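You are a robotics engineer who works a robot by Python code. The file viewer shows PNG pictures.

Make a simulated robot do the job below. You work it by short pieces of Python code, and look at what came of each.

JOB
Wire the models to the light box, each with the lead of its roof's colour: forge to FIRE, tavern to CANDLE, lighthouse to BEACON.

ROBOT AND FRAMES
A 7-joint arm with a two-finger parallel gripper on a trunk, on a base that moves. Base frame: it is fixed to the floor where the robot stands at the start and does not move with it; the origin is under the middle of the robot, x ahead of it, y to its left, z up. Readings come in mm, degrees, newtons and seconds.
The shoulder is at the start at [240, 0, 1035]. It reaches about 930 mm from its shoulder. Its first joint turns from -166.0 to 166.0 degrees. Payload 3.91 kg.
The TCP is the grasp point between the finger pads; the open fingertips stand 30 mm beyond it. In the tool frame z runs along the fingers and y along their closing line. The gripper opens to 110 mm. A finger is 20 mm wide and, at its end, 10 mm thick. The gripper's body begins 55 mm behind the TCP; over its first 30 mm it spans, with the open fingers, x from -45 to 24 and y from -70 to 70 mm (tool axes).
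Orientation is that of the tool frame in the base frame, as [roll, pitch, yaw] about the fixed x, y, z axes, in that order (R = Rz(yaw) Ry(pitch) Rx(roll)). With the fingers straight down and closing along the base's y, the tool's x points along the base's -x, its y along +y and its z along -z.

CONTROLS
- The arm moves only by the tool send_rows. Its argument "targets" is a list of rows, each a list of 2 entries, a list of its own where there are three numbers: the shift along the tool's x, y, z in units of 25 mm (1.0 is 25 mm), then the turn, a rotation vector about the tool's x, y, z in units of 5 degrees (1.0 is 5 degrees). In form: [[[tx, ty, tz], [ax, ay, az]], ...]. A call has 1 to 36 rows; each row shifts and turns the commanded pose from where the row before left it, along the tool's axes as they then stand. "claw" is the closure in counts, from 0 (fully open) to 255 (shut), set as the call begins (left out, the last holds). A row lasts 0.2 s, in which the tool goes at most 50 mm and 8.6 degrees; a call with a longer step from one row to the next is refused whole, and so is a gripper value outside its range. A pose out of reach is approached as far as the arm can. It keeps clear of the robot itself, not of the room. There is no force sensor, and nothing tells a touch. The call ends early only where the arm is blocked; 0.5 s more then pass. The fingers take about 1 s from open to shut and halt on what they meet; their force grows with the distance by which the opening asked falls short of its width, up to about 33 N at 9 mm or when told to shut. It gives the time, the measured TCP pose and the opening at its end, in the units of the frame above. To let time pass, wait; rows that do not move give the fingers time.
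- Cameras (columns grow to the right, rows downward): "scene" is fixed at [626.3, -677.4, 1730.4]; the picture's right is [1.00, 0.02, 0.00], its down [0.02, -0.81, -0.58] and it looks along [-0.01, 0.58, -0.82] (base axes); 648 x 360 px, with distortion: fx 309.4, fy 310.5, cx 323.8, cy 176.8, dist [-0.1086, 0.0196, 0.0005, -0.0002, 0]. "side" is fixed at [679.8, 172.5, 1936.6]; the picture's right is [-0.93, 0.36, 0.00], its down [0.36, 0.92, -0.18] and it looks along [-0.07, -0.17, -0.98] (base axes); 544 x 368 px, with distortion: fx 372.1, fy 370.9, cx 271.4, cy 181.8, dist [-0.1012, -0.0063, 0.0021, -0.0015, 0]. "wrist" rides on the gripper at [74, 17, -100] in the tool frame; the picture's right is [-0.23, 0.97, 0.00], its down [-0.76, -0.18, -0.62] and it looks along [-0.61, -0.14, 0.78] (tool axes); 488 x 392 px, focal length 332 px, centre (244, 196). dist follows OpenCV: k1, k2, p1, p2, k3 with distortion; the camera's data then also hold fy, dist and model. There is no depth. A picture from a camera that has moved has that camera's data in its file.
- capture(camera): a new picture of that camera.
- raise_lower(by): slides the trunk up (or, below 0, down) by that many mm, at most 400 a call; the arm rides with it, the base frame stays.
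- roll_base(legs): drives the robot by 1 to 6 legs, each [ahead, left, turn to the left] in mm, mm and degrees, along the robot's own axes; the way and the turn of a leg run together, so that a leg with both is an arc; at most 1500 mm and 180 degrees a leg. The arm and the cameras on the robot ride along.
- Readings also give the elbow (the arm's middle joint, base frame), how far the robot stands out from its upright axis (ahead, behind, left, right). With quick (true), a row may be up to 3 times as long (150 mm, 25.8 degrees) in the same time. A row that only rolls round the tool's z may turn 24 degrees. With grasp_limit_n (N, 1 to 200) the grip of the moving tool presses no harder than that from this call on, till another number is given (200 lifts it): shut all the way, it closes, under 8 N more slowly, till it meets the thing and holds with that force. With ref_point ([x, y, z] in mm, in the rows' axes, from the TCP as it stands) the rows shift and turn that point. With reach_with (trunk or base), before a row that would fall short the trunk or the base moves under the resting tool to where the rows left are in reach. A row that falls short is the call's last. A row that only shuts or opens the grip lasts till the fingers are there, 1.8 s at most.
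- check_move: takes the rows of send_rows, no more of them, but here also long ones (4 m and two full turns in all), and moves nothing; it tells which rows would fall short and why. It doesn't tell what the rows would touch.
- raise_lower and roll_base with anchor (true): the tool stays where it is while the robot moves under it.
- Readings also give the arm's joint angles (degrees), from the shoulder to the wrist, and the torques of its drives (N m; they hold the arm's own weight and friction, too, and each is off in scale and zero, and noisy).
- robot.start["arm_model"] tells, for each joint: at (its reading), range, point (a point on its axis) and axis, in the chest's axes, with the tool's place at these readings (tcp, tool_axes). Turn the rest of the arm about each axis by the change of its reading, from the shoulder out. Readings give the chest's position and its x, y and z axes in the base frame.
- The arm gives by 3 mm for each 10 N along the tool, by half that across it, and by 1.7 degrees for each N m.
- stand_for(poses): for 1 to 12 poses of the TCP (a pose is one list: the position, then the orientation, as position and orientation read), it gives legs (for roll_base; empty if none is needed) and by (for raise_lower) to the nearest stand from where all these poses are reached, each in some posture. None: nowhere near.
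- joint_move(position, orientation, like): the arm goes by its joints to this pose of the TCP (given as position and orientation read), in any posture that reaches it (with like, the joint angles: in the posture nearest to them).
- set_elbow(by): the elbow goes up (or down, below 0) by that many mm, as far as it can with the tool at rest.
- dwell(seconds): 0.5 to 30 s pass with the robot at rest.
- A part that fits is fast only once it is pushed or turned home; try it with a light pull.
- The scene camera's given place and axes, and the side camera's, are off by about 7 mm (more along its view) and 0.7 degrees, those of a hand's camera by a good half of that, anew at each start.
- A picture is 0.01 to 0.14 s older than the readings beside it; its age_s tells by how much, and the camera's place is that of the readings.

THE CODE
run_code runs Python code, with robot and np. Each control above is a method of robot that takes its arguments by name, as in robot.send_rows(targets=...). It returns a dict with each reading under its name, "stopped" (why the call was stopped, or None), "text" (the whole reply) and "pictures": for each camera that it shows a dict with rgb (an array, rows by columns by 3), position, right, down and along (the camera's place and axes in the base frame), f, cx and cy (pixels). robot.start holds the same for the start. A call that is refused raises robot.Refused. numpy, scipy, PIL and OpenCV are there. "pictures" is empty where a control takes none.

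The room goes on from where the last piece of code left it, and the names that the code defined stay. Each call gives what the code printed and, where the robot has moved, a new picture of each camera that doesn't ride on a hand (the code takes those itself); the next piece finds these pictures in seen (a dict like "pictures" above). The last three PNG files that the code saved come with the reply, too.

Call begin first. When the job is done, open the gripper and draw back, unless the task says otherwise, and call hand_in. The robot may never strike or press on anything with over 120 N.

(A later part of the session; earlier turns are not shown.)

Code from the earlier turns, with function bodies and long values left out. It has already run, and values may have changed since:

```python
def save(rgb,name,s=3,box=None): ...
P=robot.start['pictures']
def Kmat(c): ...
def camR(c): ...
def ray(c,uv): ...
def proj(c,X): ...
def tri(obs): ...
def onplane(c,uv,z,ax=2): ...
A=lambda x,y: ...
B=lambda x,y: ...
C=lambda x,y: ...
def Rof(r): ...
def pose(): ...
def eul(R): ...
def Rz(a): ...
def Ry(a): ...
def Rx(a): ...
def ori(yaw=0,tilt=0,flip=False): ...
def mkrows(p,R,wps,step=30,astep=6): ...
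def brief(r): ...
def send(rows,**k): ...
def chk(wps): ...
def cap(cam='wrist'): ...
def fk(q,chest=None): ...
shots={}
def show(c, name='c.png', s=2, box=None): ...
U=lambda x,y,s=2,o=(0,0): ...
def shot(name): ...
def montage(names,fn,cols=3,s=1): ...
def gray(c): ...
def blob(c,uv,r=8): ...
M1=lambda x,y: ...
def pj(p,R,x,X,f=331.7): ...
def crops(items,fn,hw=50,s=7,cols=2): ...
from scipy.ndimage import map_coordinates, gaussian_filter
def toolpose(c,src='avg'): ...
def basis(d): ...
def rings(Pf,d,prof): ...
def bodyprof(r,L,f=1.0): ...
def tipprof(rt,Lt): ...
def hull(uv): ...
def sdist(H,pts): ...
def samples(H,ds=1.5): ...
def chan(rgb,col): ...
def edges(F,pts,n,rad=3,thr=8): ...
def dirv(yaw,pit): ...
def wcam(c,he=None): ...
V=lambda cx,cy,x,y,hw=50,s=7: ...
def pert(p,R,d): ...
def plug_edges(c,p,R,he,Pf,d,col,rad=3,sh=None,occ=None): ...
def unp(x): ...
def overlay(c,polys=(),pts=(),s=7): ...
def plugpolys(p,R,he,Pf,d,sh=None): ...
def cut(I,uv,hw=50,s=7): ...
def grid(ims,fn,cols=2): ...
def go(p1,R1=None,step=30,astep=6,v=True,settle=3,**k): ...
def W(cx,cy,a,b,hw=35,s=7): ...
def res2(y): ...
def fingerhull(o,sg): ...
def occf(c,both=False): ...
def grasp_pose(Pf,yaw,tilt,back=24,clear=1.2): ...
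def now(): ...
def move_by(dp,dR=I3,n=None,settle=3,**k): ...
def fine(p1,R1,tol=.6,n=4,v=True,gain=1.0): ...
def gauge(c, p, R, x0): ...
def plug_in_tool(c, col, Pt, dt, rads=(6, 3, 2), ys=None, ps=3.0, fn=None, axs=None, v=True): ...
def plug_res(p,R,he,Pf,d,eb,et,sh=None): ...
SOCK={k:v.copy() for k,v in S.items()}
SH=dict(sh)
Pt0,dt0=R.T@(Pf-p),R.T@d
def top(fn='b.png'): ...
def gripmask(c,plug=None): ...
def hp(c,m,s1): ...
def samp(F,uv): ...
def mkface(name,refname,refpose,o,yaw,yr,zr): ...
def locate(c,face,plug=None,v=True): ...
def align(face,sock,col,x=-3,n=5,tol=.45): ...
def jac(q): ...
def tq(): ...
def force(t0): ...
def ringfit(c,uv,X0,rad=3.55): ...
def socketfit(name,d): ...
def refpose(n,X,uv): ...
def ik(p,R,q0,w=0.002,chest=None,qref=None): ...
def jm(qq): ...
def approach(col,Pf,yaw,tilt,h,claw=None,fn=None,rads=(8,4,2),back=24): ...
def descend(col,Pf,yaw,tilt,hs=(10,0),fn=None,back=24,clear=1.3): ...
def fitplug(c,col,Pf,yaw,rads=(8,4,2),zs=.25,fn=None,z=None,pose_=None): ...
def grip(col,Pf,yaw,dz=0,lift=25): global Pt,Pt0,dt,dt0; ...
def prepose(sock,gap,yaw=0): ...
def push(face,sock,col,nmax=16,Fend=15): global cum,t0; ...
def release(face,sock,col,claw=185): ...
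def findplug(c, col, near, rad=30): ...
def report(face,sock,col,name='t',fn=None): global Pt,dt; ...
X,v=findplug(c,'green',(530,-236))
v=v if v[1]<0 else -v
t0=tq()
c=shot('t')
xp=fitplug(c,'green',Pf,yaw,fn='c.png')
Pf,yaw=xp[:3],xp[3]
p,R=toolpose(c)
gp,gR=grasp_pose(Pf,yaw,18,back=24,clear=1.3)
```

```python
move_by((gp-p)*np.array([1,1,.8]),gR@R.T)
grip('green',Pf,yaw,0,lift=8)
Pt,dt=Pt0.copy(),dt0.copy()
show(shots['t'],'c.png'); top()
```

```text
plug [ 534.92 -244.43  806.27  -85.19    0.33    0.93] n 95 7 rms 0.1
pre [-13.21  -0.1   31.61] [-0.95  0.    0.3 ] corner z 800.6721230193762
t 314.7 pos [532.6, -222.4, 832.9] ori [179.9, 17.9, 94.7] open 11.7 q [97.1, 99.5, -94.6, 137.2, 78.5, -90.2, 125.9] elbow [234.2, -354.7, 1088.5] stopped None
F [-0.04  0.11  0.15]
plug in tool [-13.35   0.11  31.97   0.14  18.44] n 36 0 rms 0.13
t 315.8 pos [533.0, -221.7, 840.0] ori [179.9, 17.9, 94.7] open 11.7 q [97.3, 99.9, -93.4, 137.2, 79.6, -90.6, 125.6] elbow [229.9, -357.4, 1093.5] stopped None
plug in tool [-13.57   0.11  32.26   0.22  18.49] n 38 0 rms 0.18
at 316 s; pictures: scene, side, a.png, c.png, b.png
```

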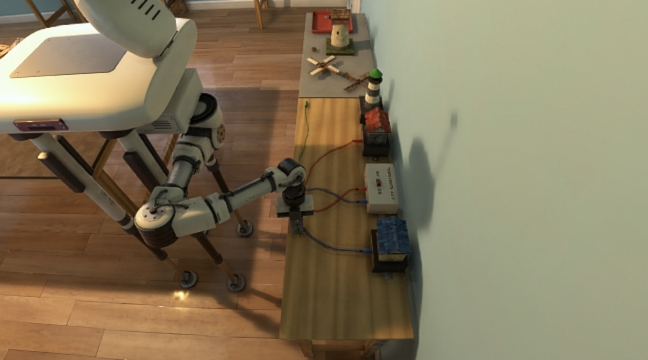

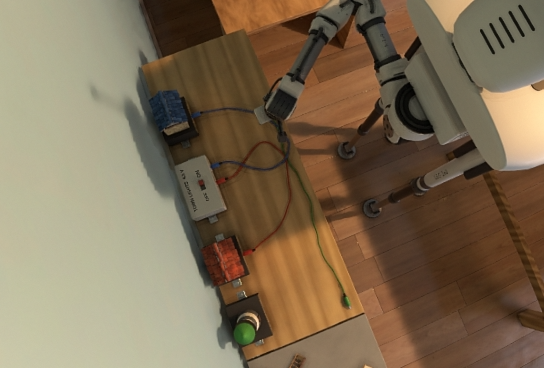

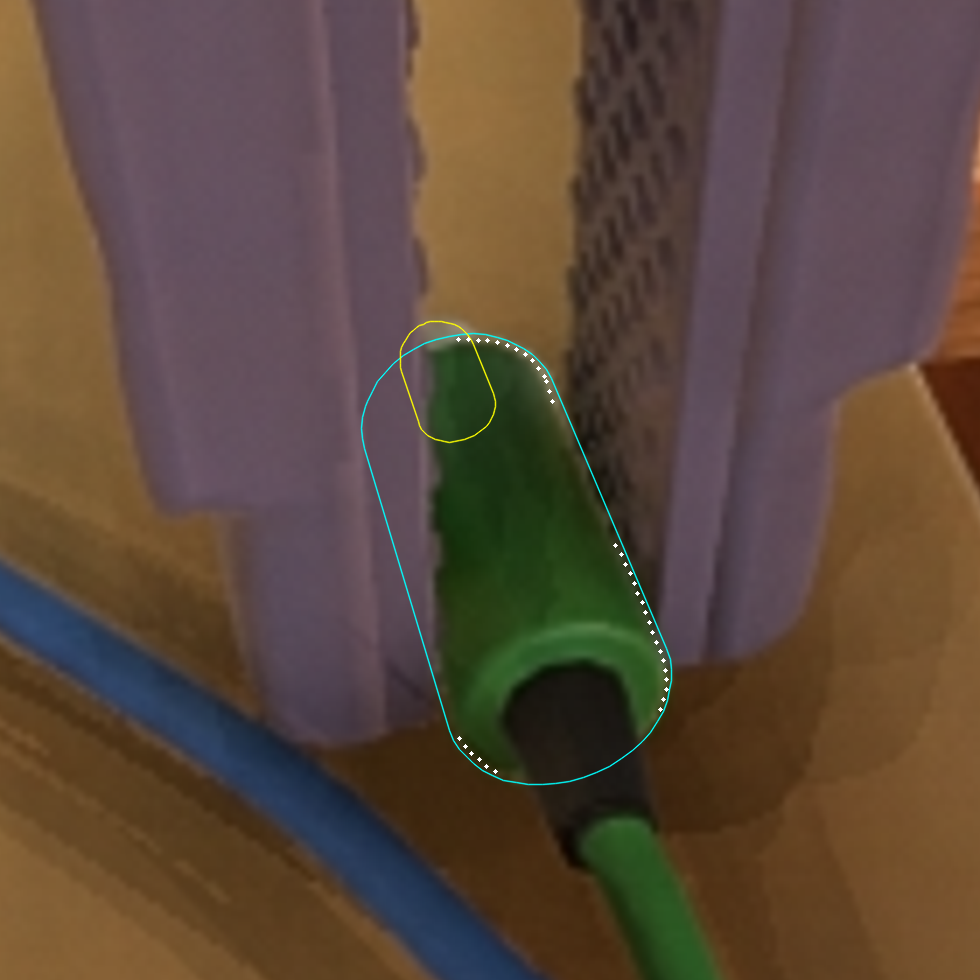

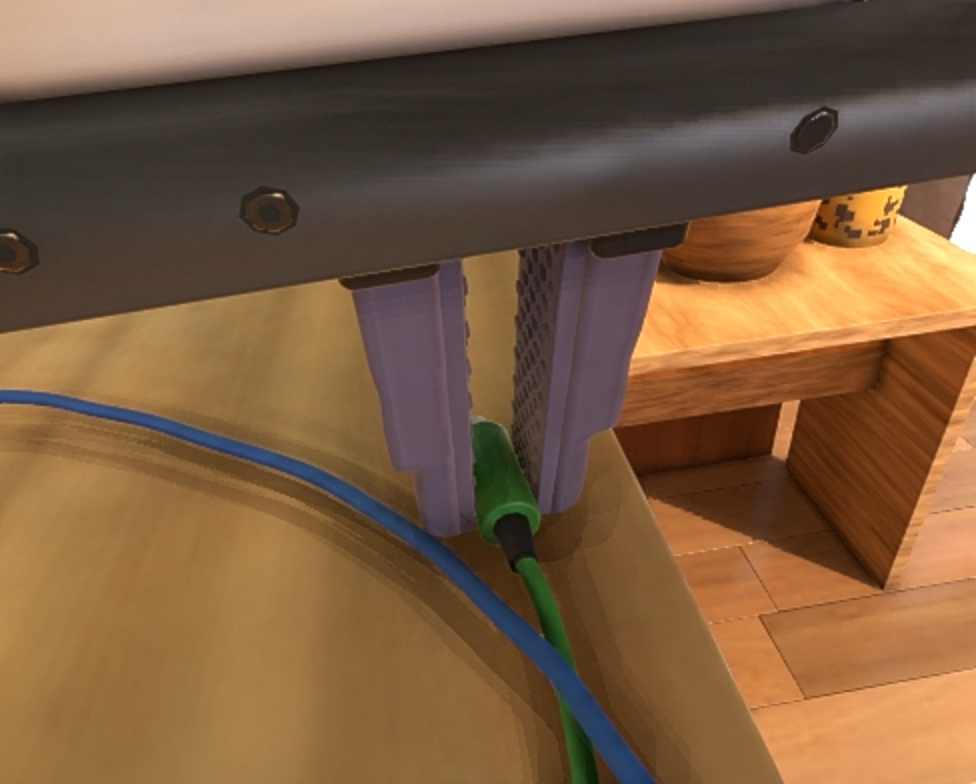

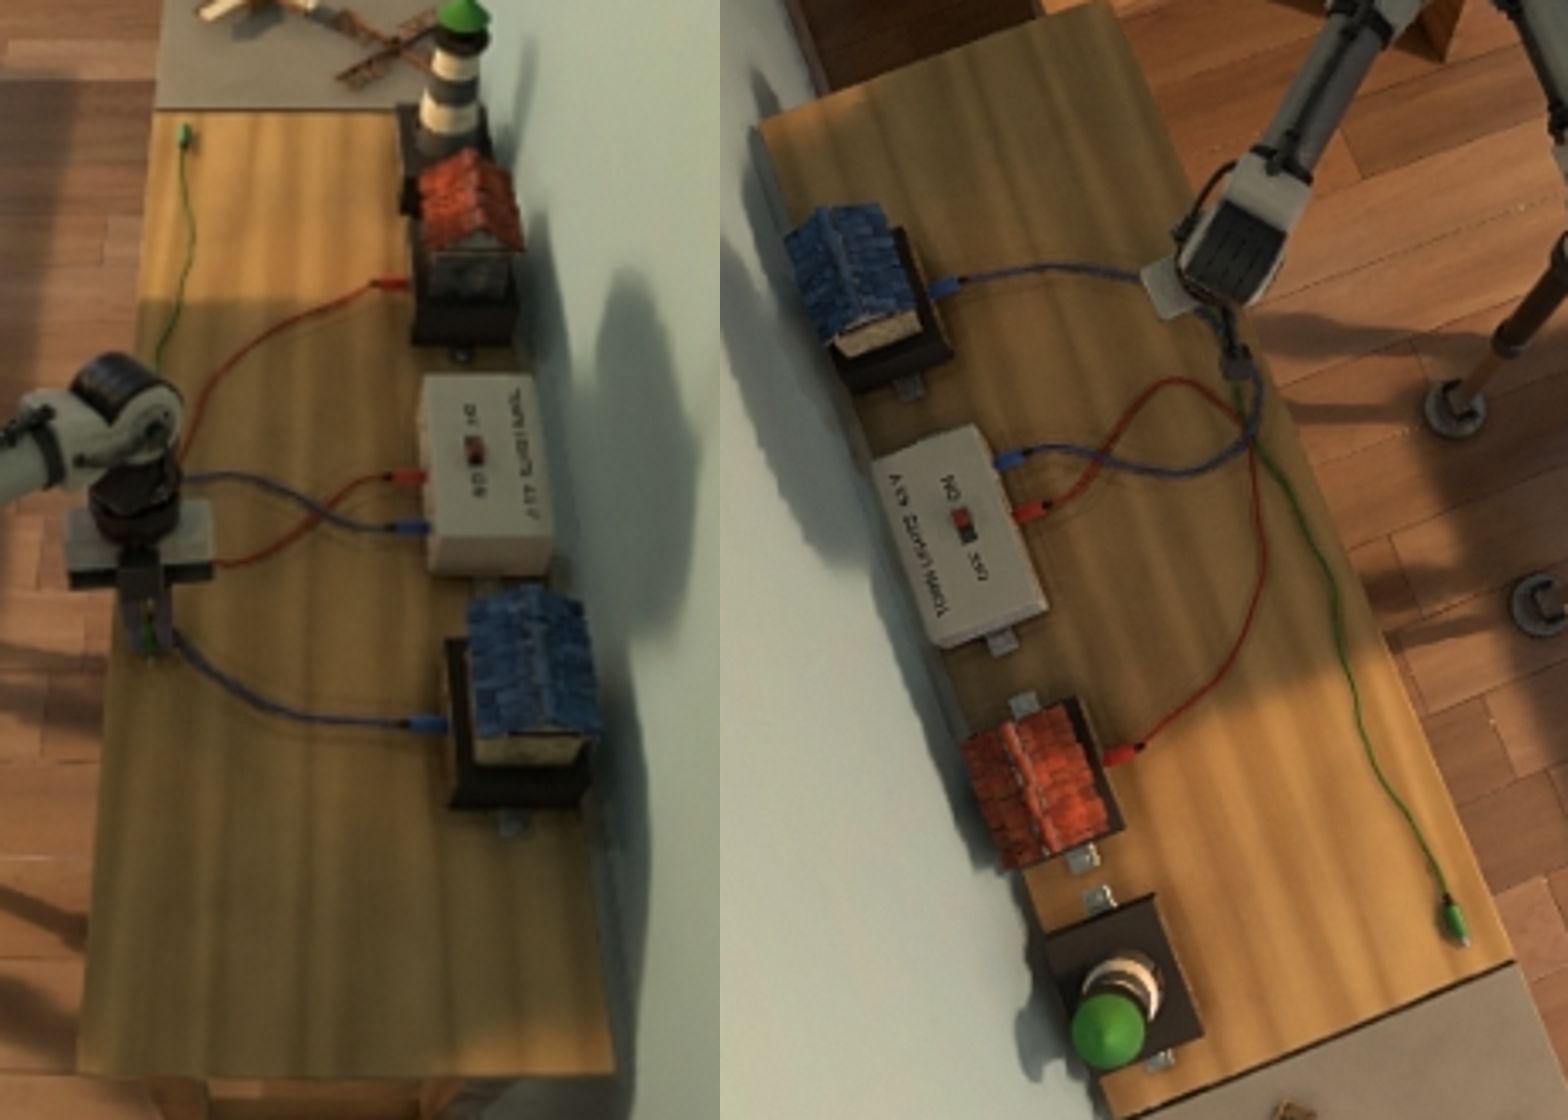

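```python
r=chk([((480,-222,842),ori(-85,18)),((480,-215,900),ori(-80,18))])
if 'every row' in r['text']:
    go((482,-222,842),ori(-85,18),step=5); show(shot('t'),'a.png')
    go((484,-215,890),ori(-80,18),step=6); show(shot('t'),'c.png'); top()
```

```text
every row is in reach
t 318.7 pos [481.0, -220.6, 843.7] ori [179.9, 17.9, 94.7] open 11.7 q [106.3, 100.4, -92.3, 144.9, 79.2, -90.1, 124.5] elbow [173.9, -348.6, 1099.5] stopped None
t 321.0 pos [484.1, -216.0, 888.3] ori [179.8, 17.9, 100.2] open 11.7 q [107.7, 102.7, -83.6, 145.0, 86.6, -91.4, 117.7] elbow [166.1, -345.4, 1120.1] stopped None
at 321 s; pictures: scene, side, a.png, c.png, b.png
```

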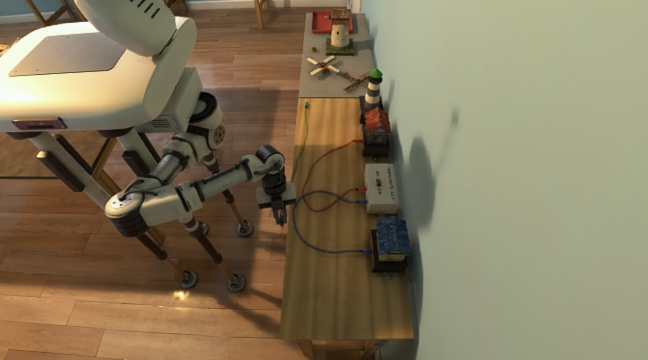

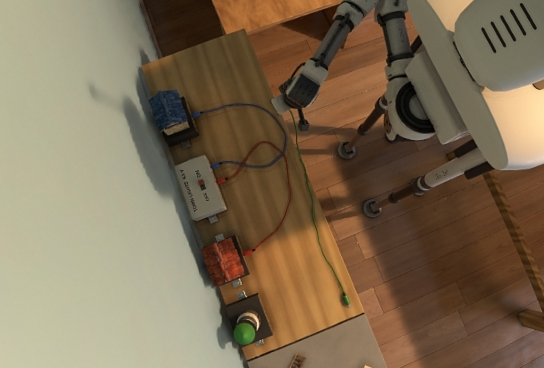

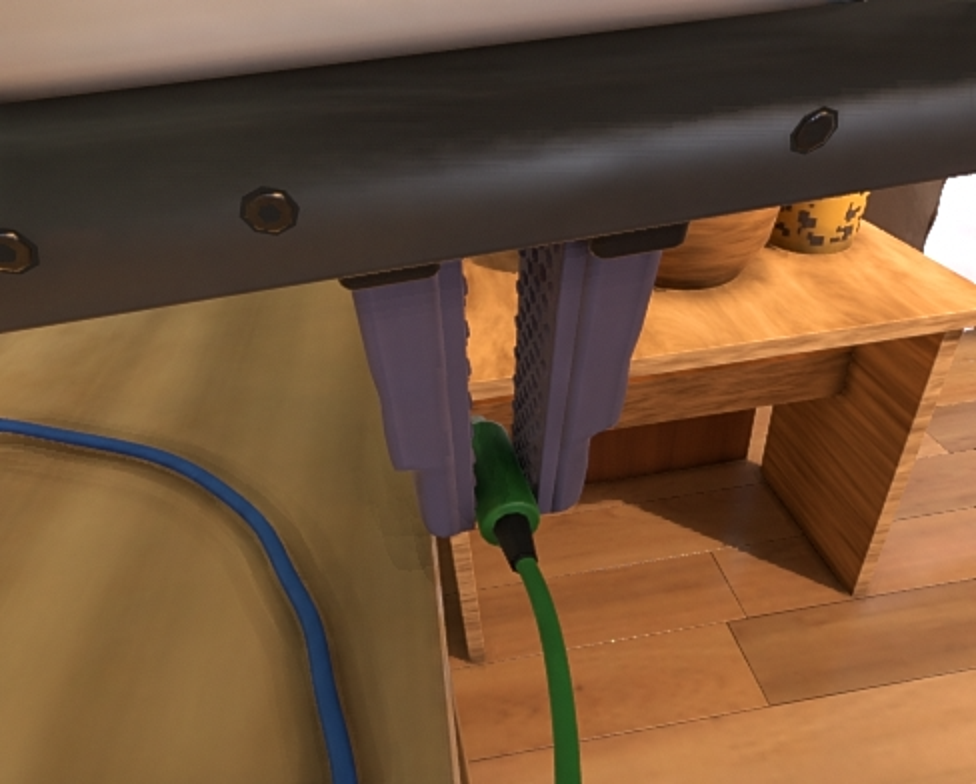

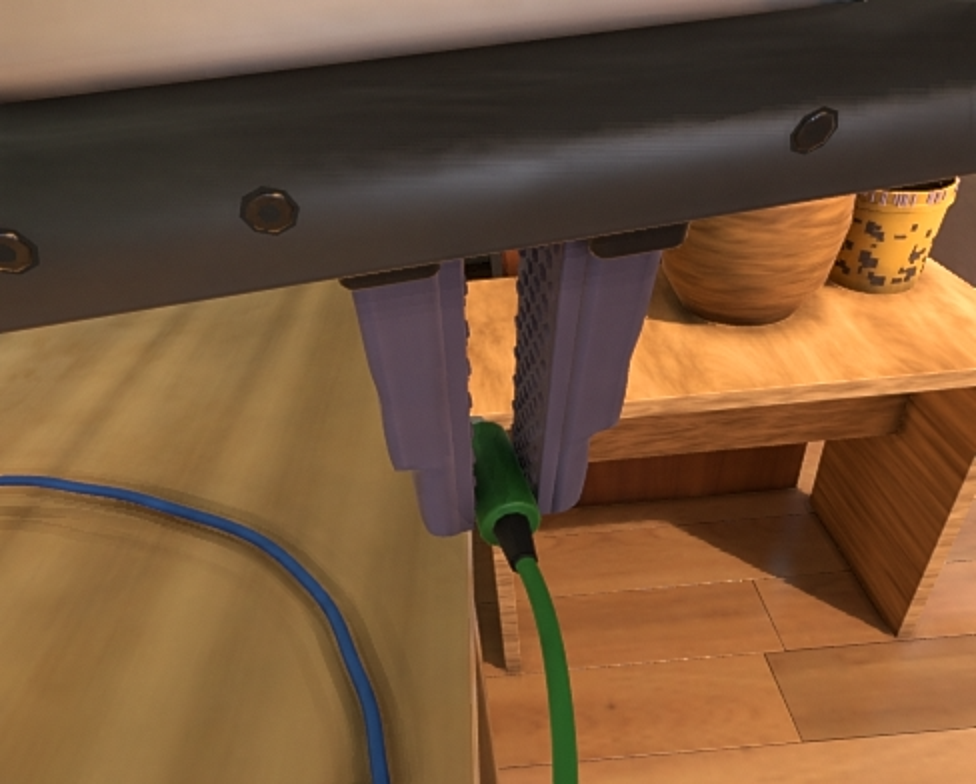

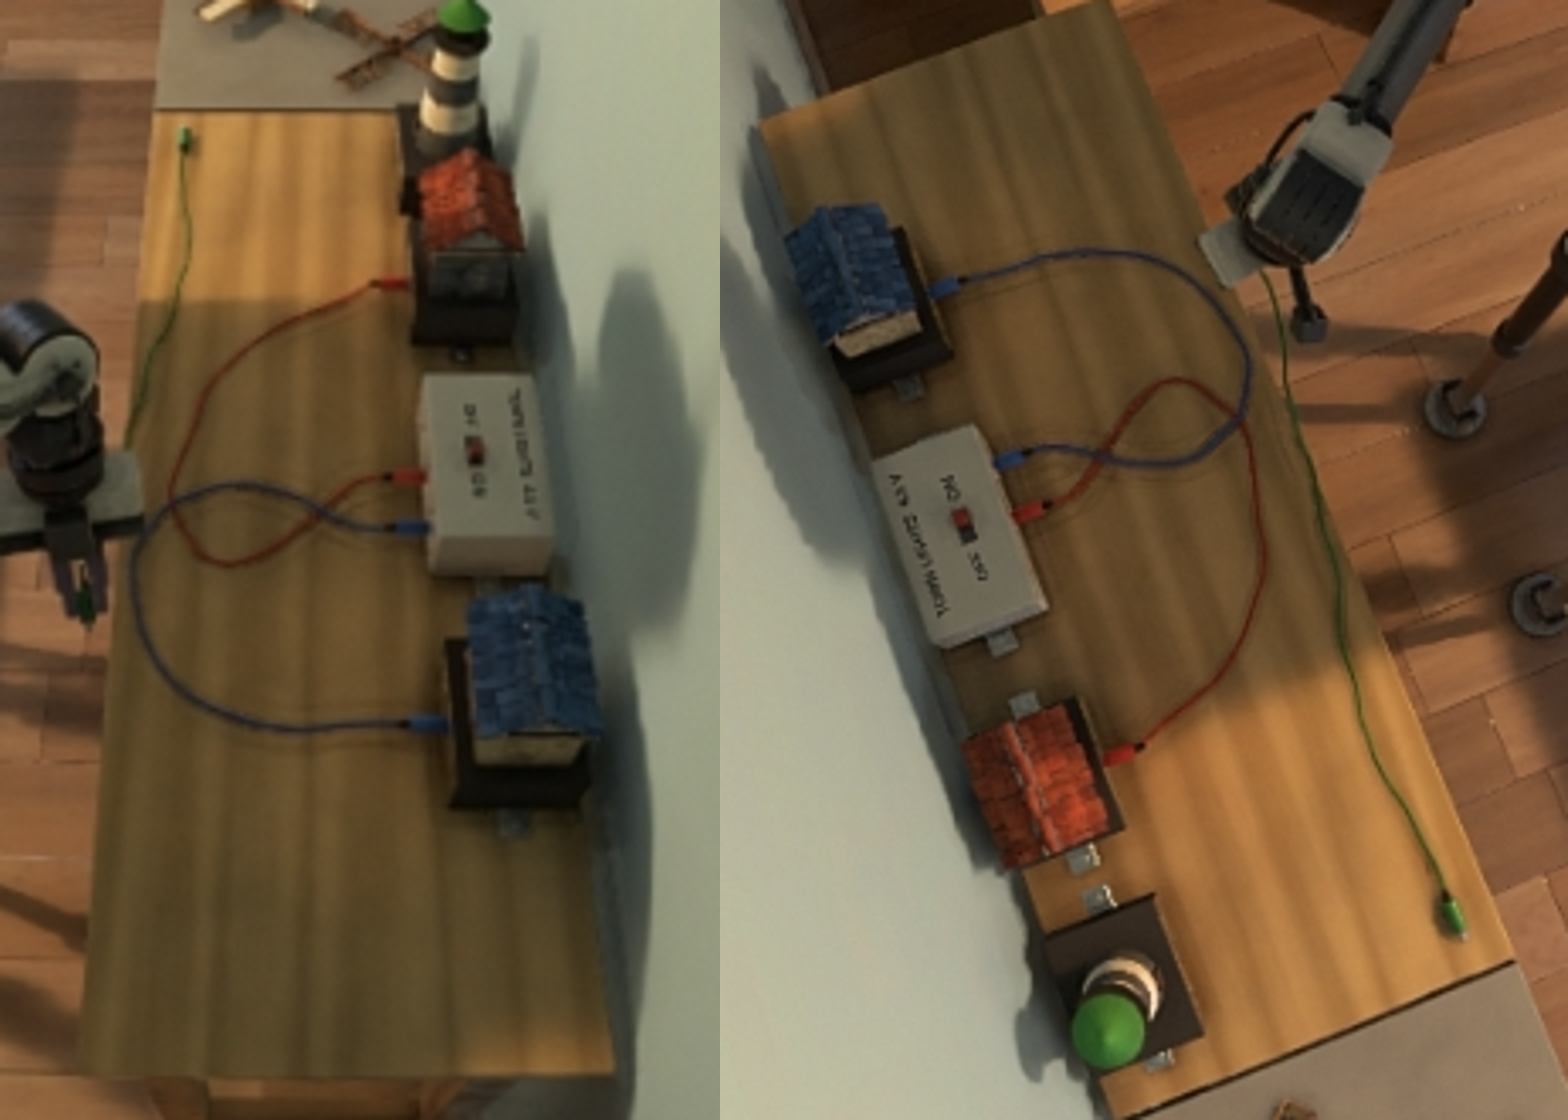

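```python
go((540,-215,925),ori(-78,18),step=10,astep=4)
go((690,-180,930),ori(-58,18),step=10,astep=4)
top('c.png')
go((715,-90,920),ori(-35,18),step=10,astep=4)
top()
```

```text
t 323.1 pos [540.4, -213.5, 927.5] ori [-179.8, 18.1, 102.0] open 11.7 q [98.6, 105.9, -79.9, 135.8, 92.1, -93.6, 116.0] elbow [221.5, -347.0, 1137.6] stopped None
t 327.0 pos [689.0, -180.6, 930.0] ori [-179.9, 18.0, 122.2] open 11.7 q [76.3, 105.2, -85.6, 115.4, 87.7, -89.8, 97.5] elbow [355.4, -330.2, 1130.5] stopped None
t 329.7 pos [715.4, -91.2, 917.8] ori [-179.9, 18.0, 144.8] open 11.7 q [67.3, 103.7, -85.9, 117.3, 86.2, -86.1, 86.4] elbow [407.9, -307.3, 1121.8] stopped None
at 330 s; pictures: scene, side, c.png, b.png
```

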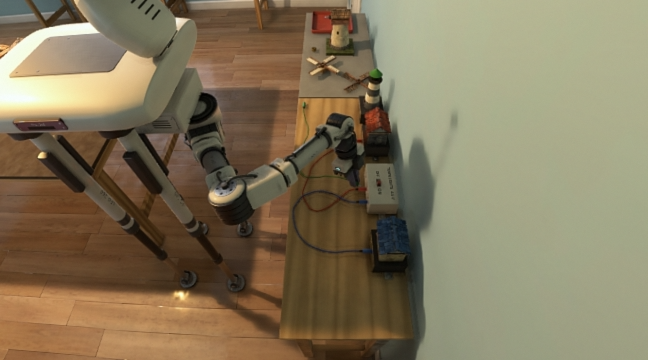

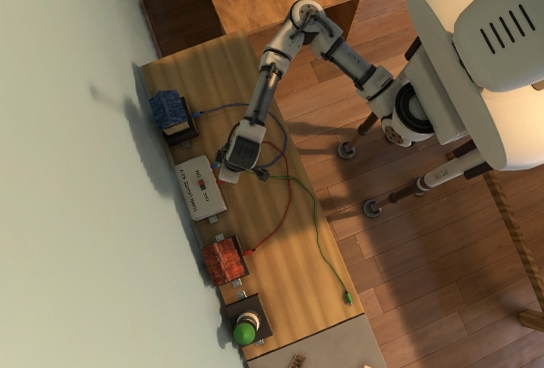

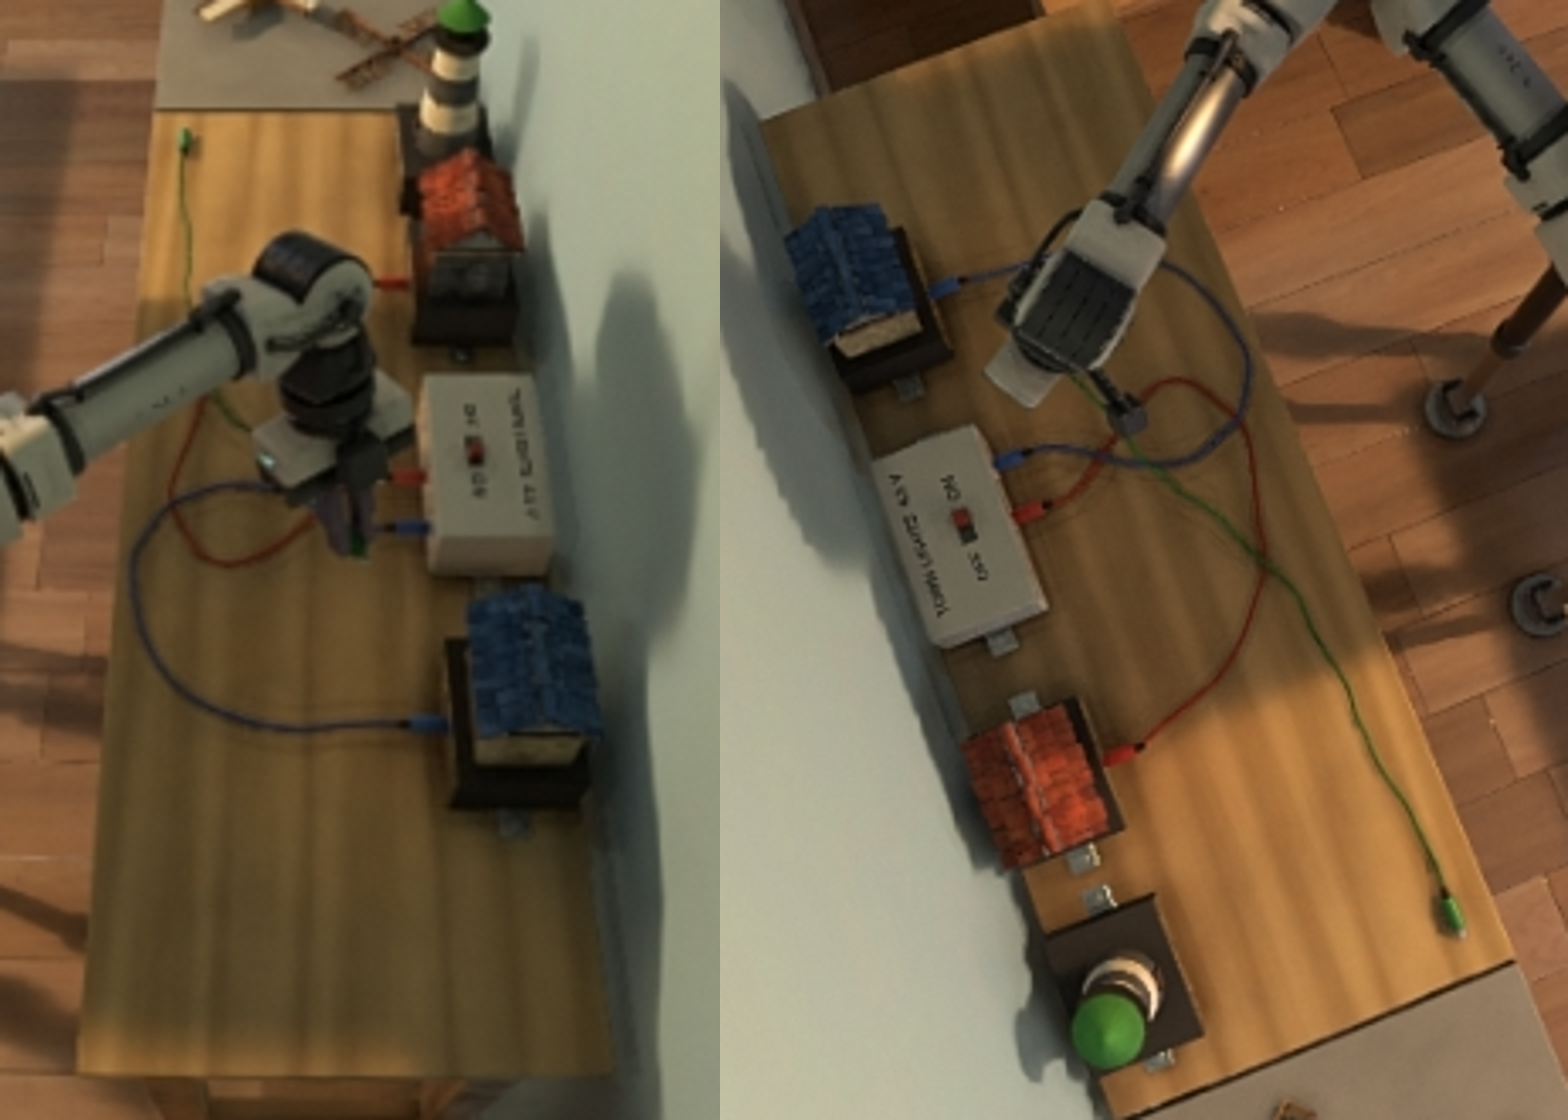

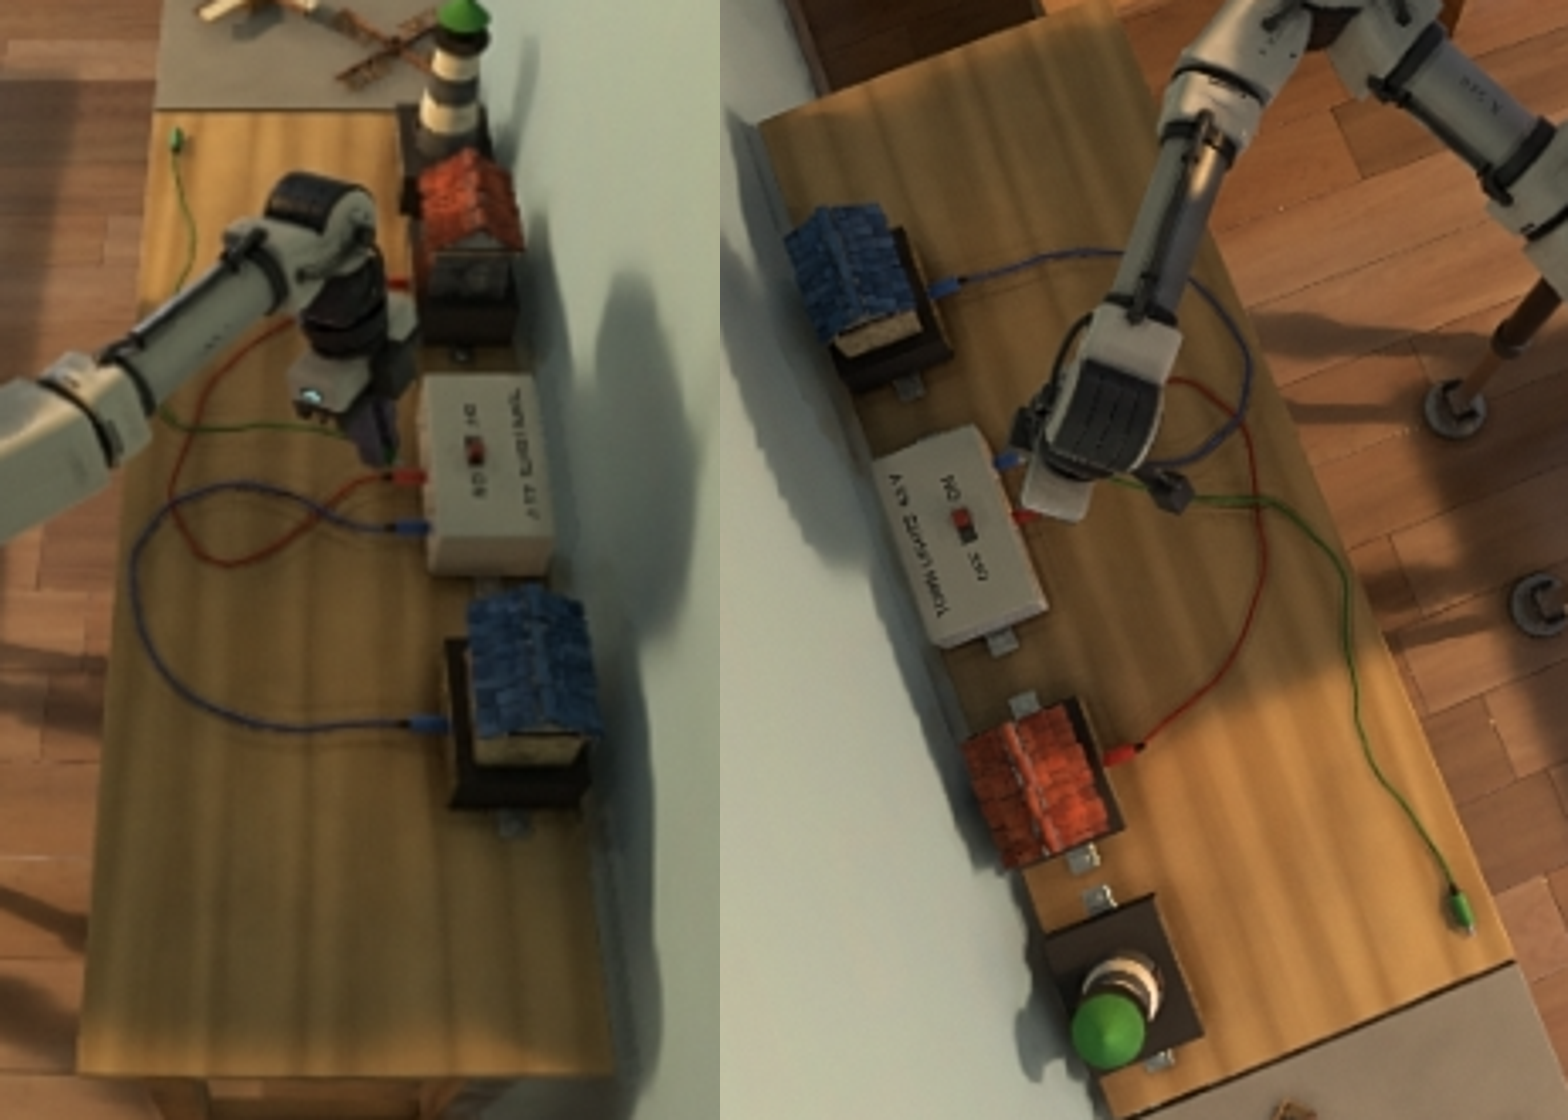

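```python
def greenL(c=None):
    c=c or cap('side'); F=chan(c['rgb'],'green'); sub=np.clip(F[280:325,325:365]-5,0,None)
    g=gaussian_filter(sub,1.5); y,x=np.unravel_index(g.argmax(),g.shape)
    ys,xs=np.mgrid[:sub.shape[0],:sub.shape[1]]; w=sub*(np.hypot(xs-x,ys-y)<6)
    return onplane(c,((w*xs).sum()/w.sum()+325,(w*ys).sum()/w.sum()+280),806)
g_start=greenL(P['side']); print('start',g_start,'now',greenL()-g_start)
for p,R in [((718,-90,910),ori(-20,18)),((720,-88,900),ori(-5,18)),((720,-85,890),ori(10,18))]:
    go(p,R,step=5,astep=3,v=False); d_=greenL()-g_start; print(d_)
    if d_[0]<-17: break
top()
```

```text
start [527.98 395.98 806.  ] now [-8.66 -6.99  0.  ]
[-9.03 -6.77  0.  ]
[-9.   -6.78  0.  ]
[-8.51 -7.06  0.  ]
at 335 s; pictures: scene, side, b.png
```

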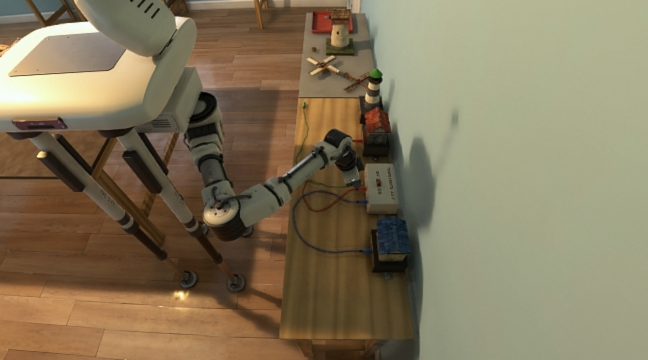

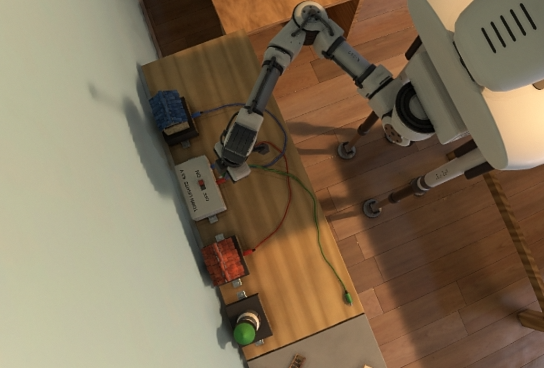

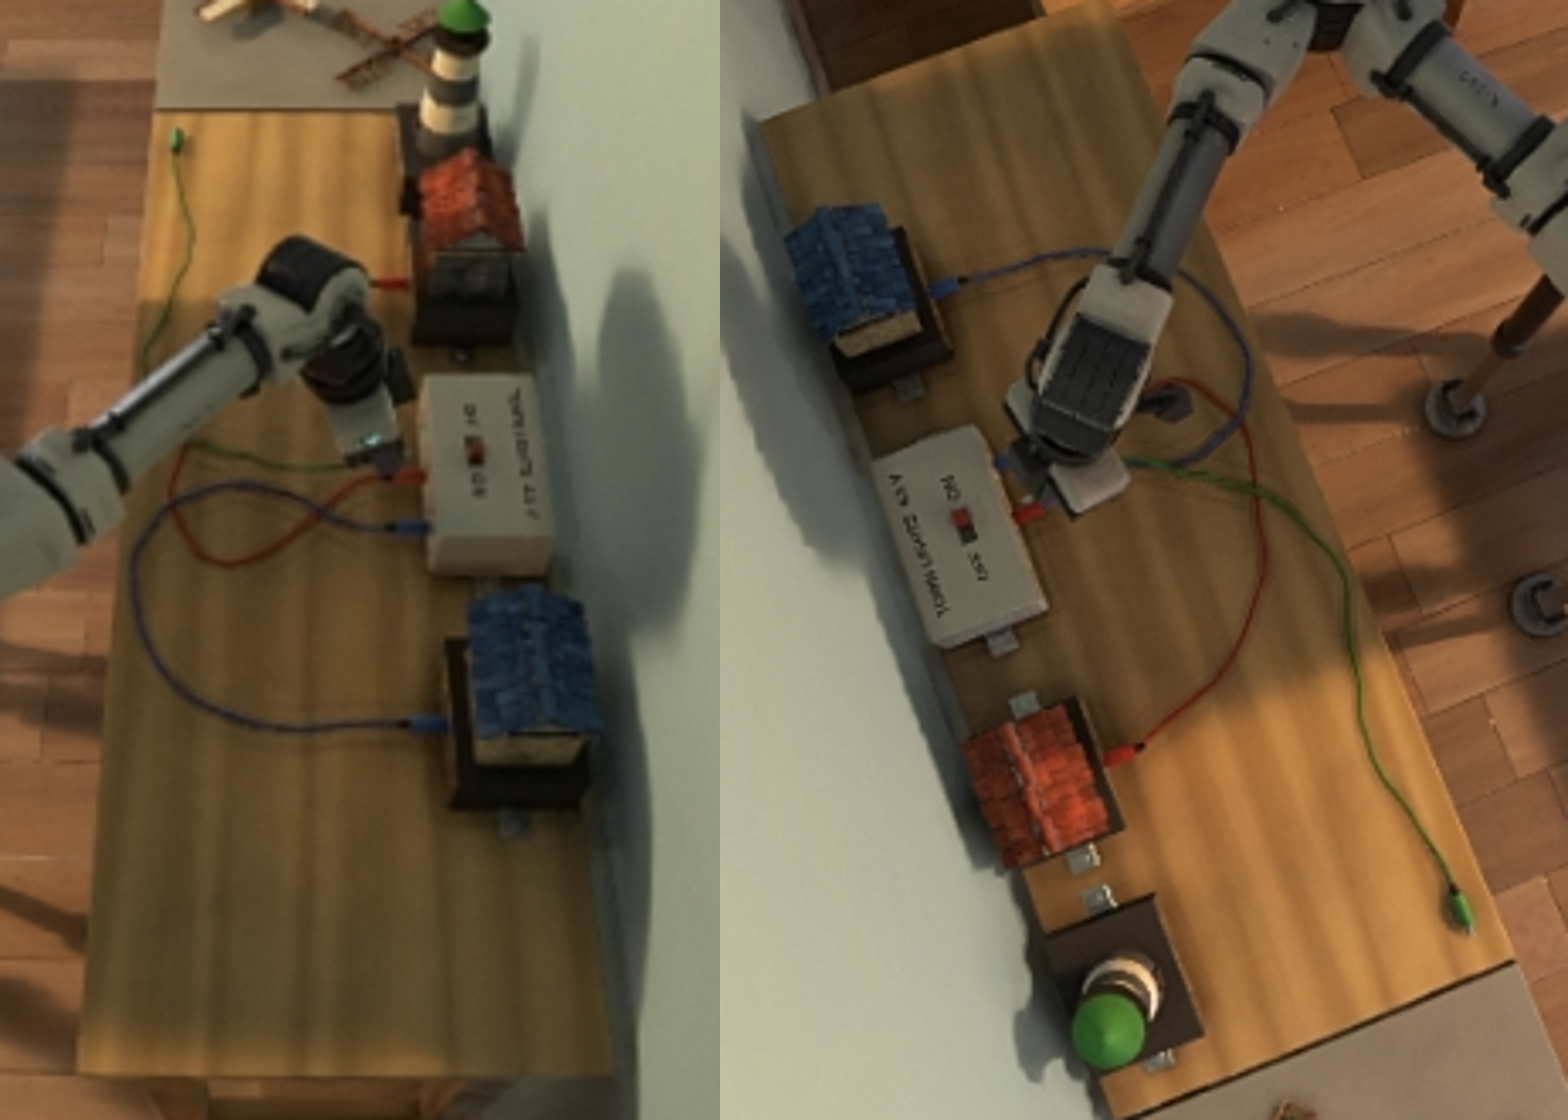

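```python
pp,RR=prepose(SOCK['B'],8)
for p,R in [((722,-65,882),ori(25,18)),((724,-45,875),ori(30,18)),((725,-26,868),ori(28,18)),((726,-24,856),ori(15,18)),(pp,RR)]:
    go(p,R,step=5,astep=3,v=False); d_=greenL()-g_start; print(d_)
    if d_[0]<-17: break
else:
    tip,D=report('box',SOCK['B'],'green')
show(shot('t'),'a.png'); top()
```

```text
[-8.48 -7.06  0.  ]
[-8.37 -7.25  0.  ]
[-8.16 -7.    0.  ]
[-7.23 -7.08  0.  ]
[-2.82 -6.56  0.  ]
tip [-8.2   0.08 -0.58] yaw 0.3 pit -1.0 | Pt [-13.46   0.19  32.35] 18.5 | vis-read [-0.35  0.02 -0.48] | open 11.7
at 347 s; pictures: scene, side, a.png, b.png
```

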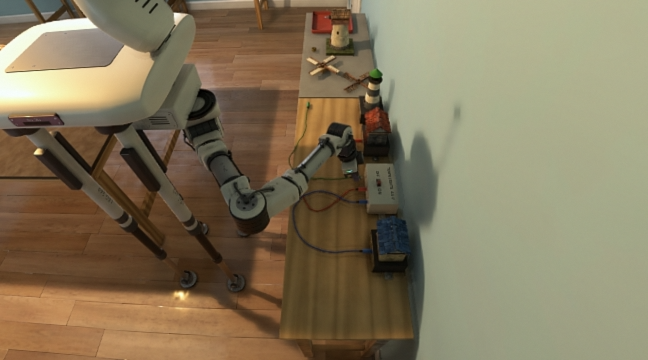

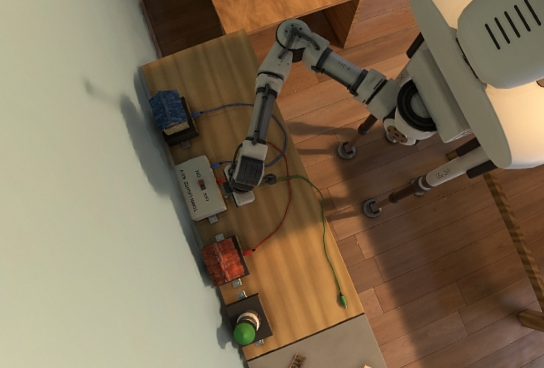

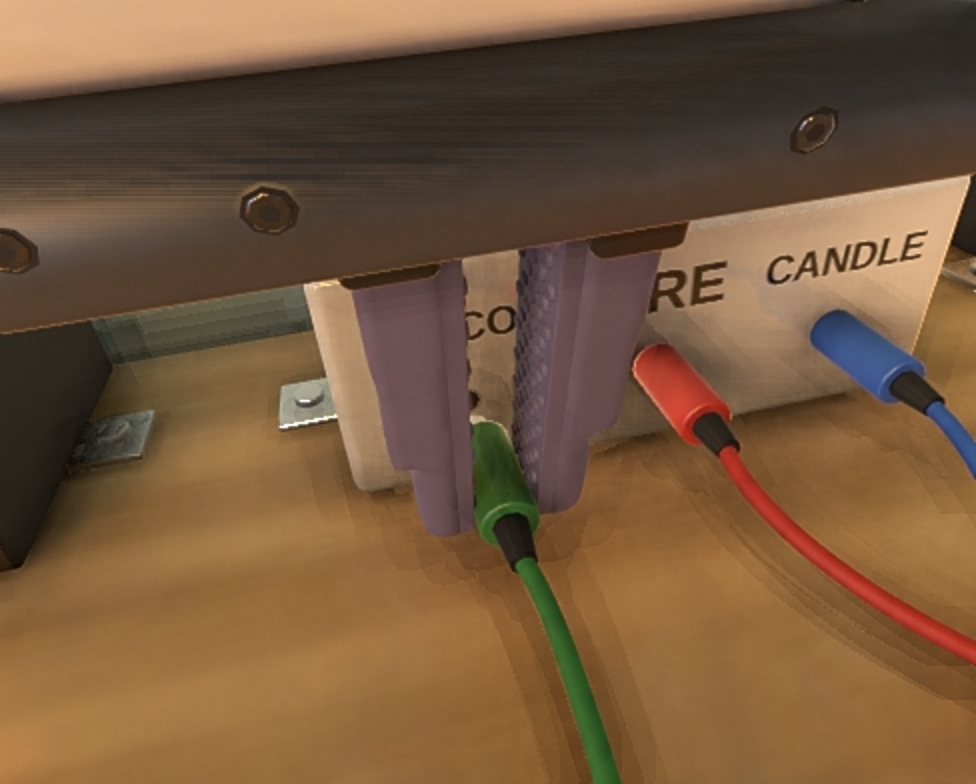

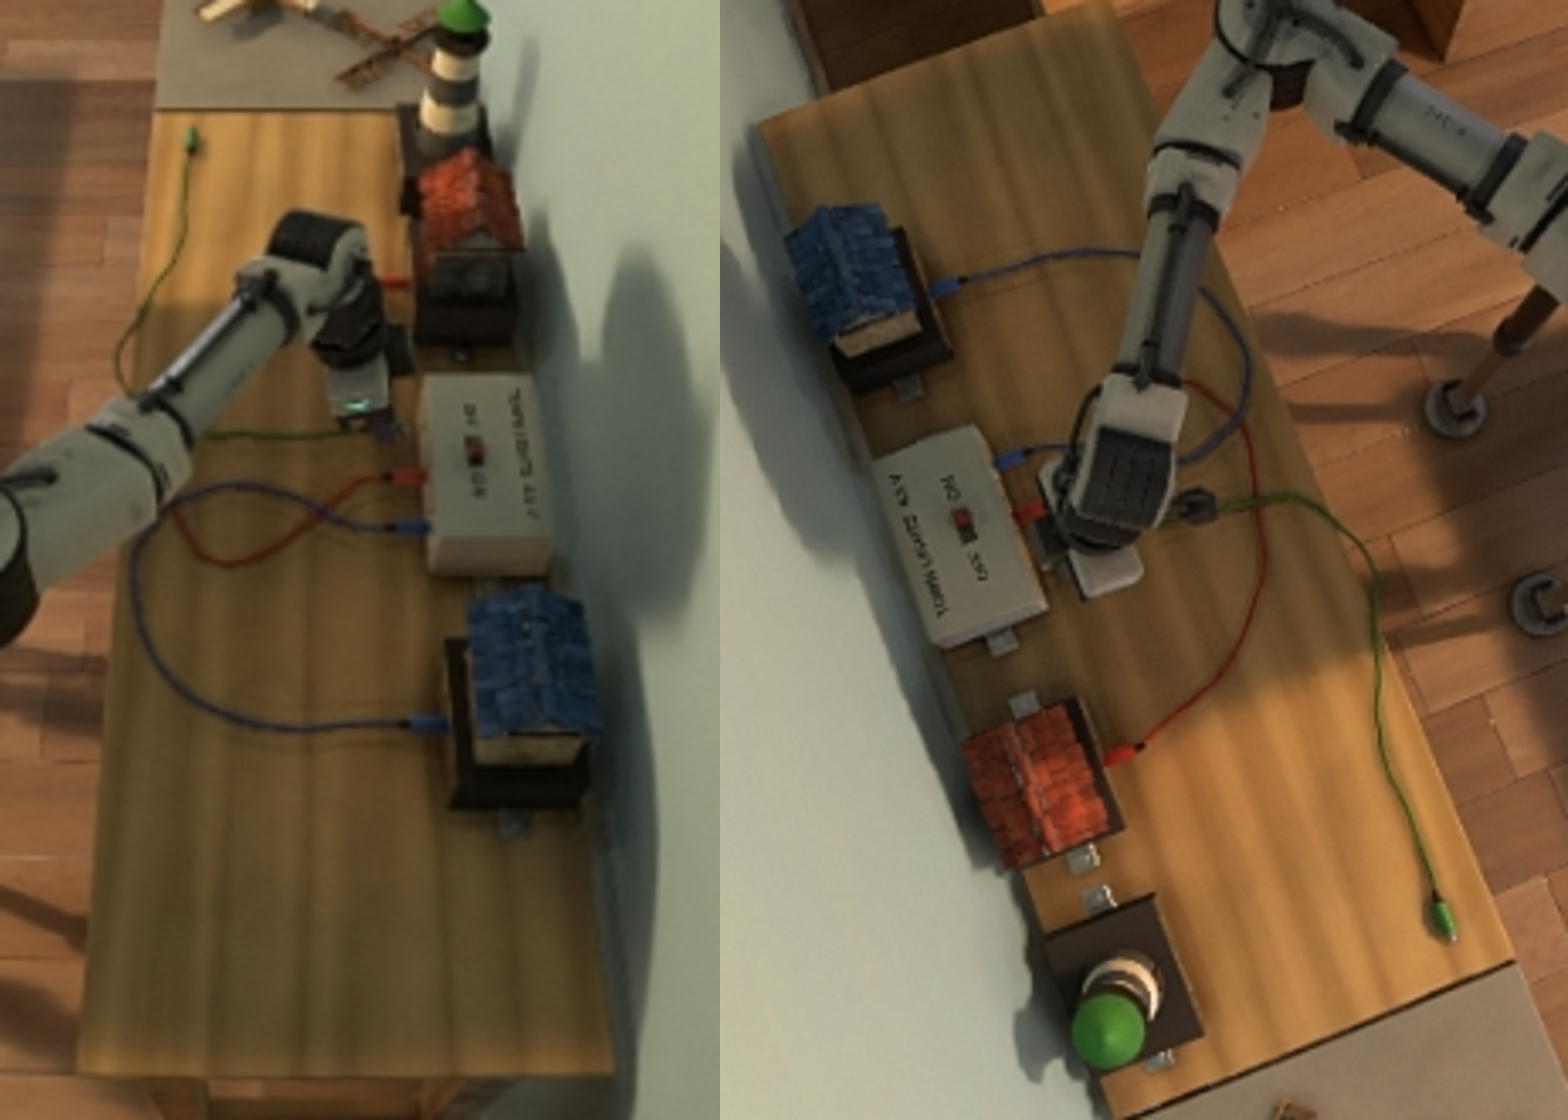

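```python
tip,D=align('box',SOCK['B'],'green',n=4,tol=.55)
tip,F=push('box',SOCK['B'],'green')
show(shots['t'],'a.png'); print(greenL()-g_start)
```

```text
tip [-8.21  0.11 -0.53] yaw 0.3 pit -1.0 | Pt [-13.48   0.21  32.32] 18.5 | vis-read [-0.36  0.02 -0.46] | open 11.7
tip [-2.65 -0.35  0.52] yaw 0.2 pit -1.1 | Pt [-13.46   0.15  32.38] 18.6 | vis-read [-0.11  0.3   0.05] | open 11.7
cmd 2 F [-0.08 -0.08 -0.08] tip [-1.08 -0.37  0.49] yaw 0.4 pit -1.1 | Pt [-13.49   0.21  32.43] 18.6 | vis-read [-0.35 -0.18 -0.04] | open 11.7
cmd 4 F [ 1.17 -1.62  2.25] tip [ 0.44  0.26 -0.25] yaw 0.5 pit -1.4 | Pt [-13.44   0.21  32.41] 18.8 | vis-read [-0.13 -0.35 -0.51] | open 11.7
cmd 6 F [ 2.69 -0.56  3.52] tip [ 1.83  0.02 -0.12] yaw -0.0 pit -1.5 | Pt [-13.36   0.06  32.18] 18.7 | vis-read [-0.52 -0.94 -0.36] | open 11.7
cmd 8 F [ 4.5  -0.41  3.56] tip [ 3.39 -0.08 -0.15] yaw -0.1 pit -1.4 | Pt [-13.39   0.04  32.13] 18.5 | vis-read [-0.66 -0.15  0.16] | open 11.7
cmd 10 F [ 7.39 -2.01  3.54] tip [ 4.42  0.   -0.09] yaw 0.1 pit -1.5 | Pt [-13.43   0.08  32.14] 18.5 | vis-read [ 0.32  0.16 -0.13] | open 11.7
cmd 12 F [10.39 -1.85  1.45] tip [ 5.53 -0.01 -0.17] yaw 0.0 pit -1.7 | Pt [-13.4    0.07  32.17] 18.6 | vis-read [0.6  0.15 0.75] | open 11.7
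cmd 13.5 F [7.74 0.3  1.39] tip [ 7.57  0.05 -0.05] yaw -0.1 pit -1.3 | Pt [-13.42   0.06  32.17] 18.4 | vis-read [-0.56 -0.55  0.4 ] | open 11.7
cmd 15.0 F [ 7.72 -1.6   1.55] tip [ 9.08  0.07 -0.1 ] yaw 0.1 pit -1.3 | Pt [-13.47   0.1   32.14] 18.4 | vis-read [-0.05  0.31 -0.34] | open 11.7
cmd 16.5 F [12.28 -0.94  1.07] tip [ 9.58 -0.14 -0.24] yaw -0.1 pit -1.6 | Pt [-13.4    0.02  32.14] 18.5 | vis-read [0.32 0.22 0.19] | open 11.7
cmd 18.0 F [16.55 -0.44  1.37] tip [ 9.45 -0.09  0.51] yaw -0.1 pit -1.0 | Pt [-13.56   0.02  31.58] 17.6 | vis-read [-0.01  0.06 -0.48] | open 11.7
[15.17 -6.6   0.  ]
at 359 s; pictures: scene, side, a.png
```

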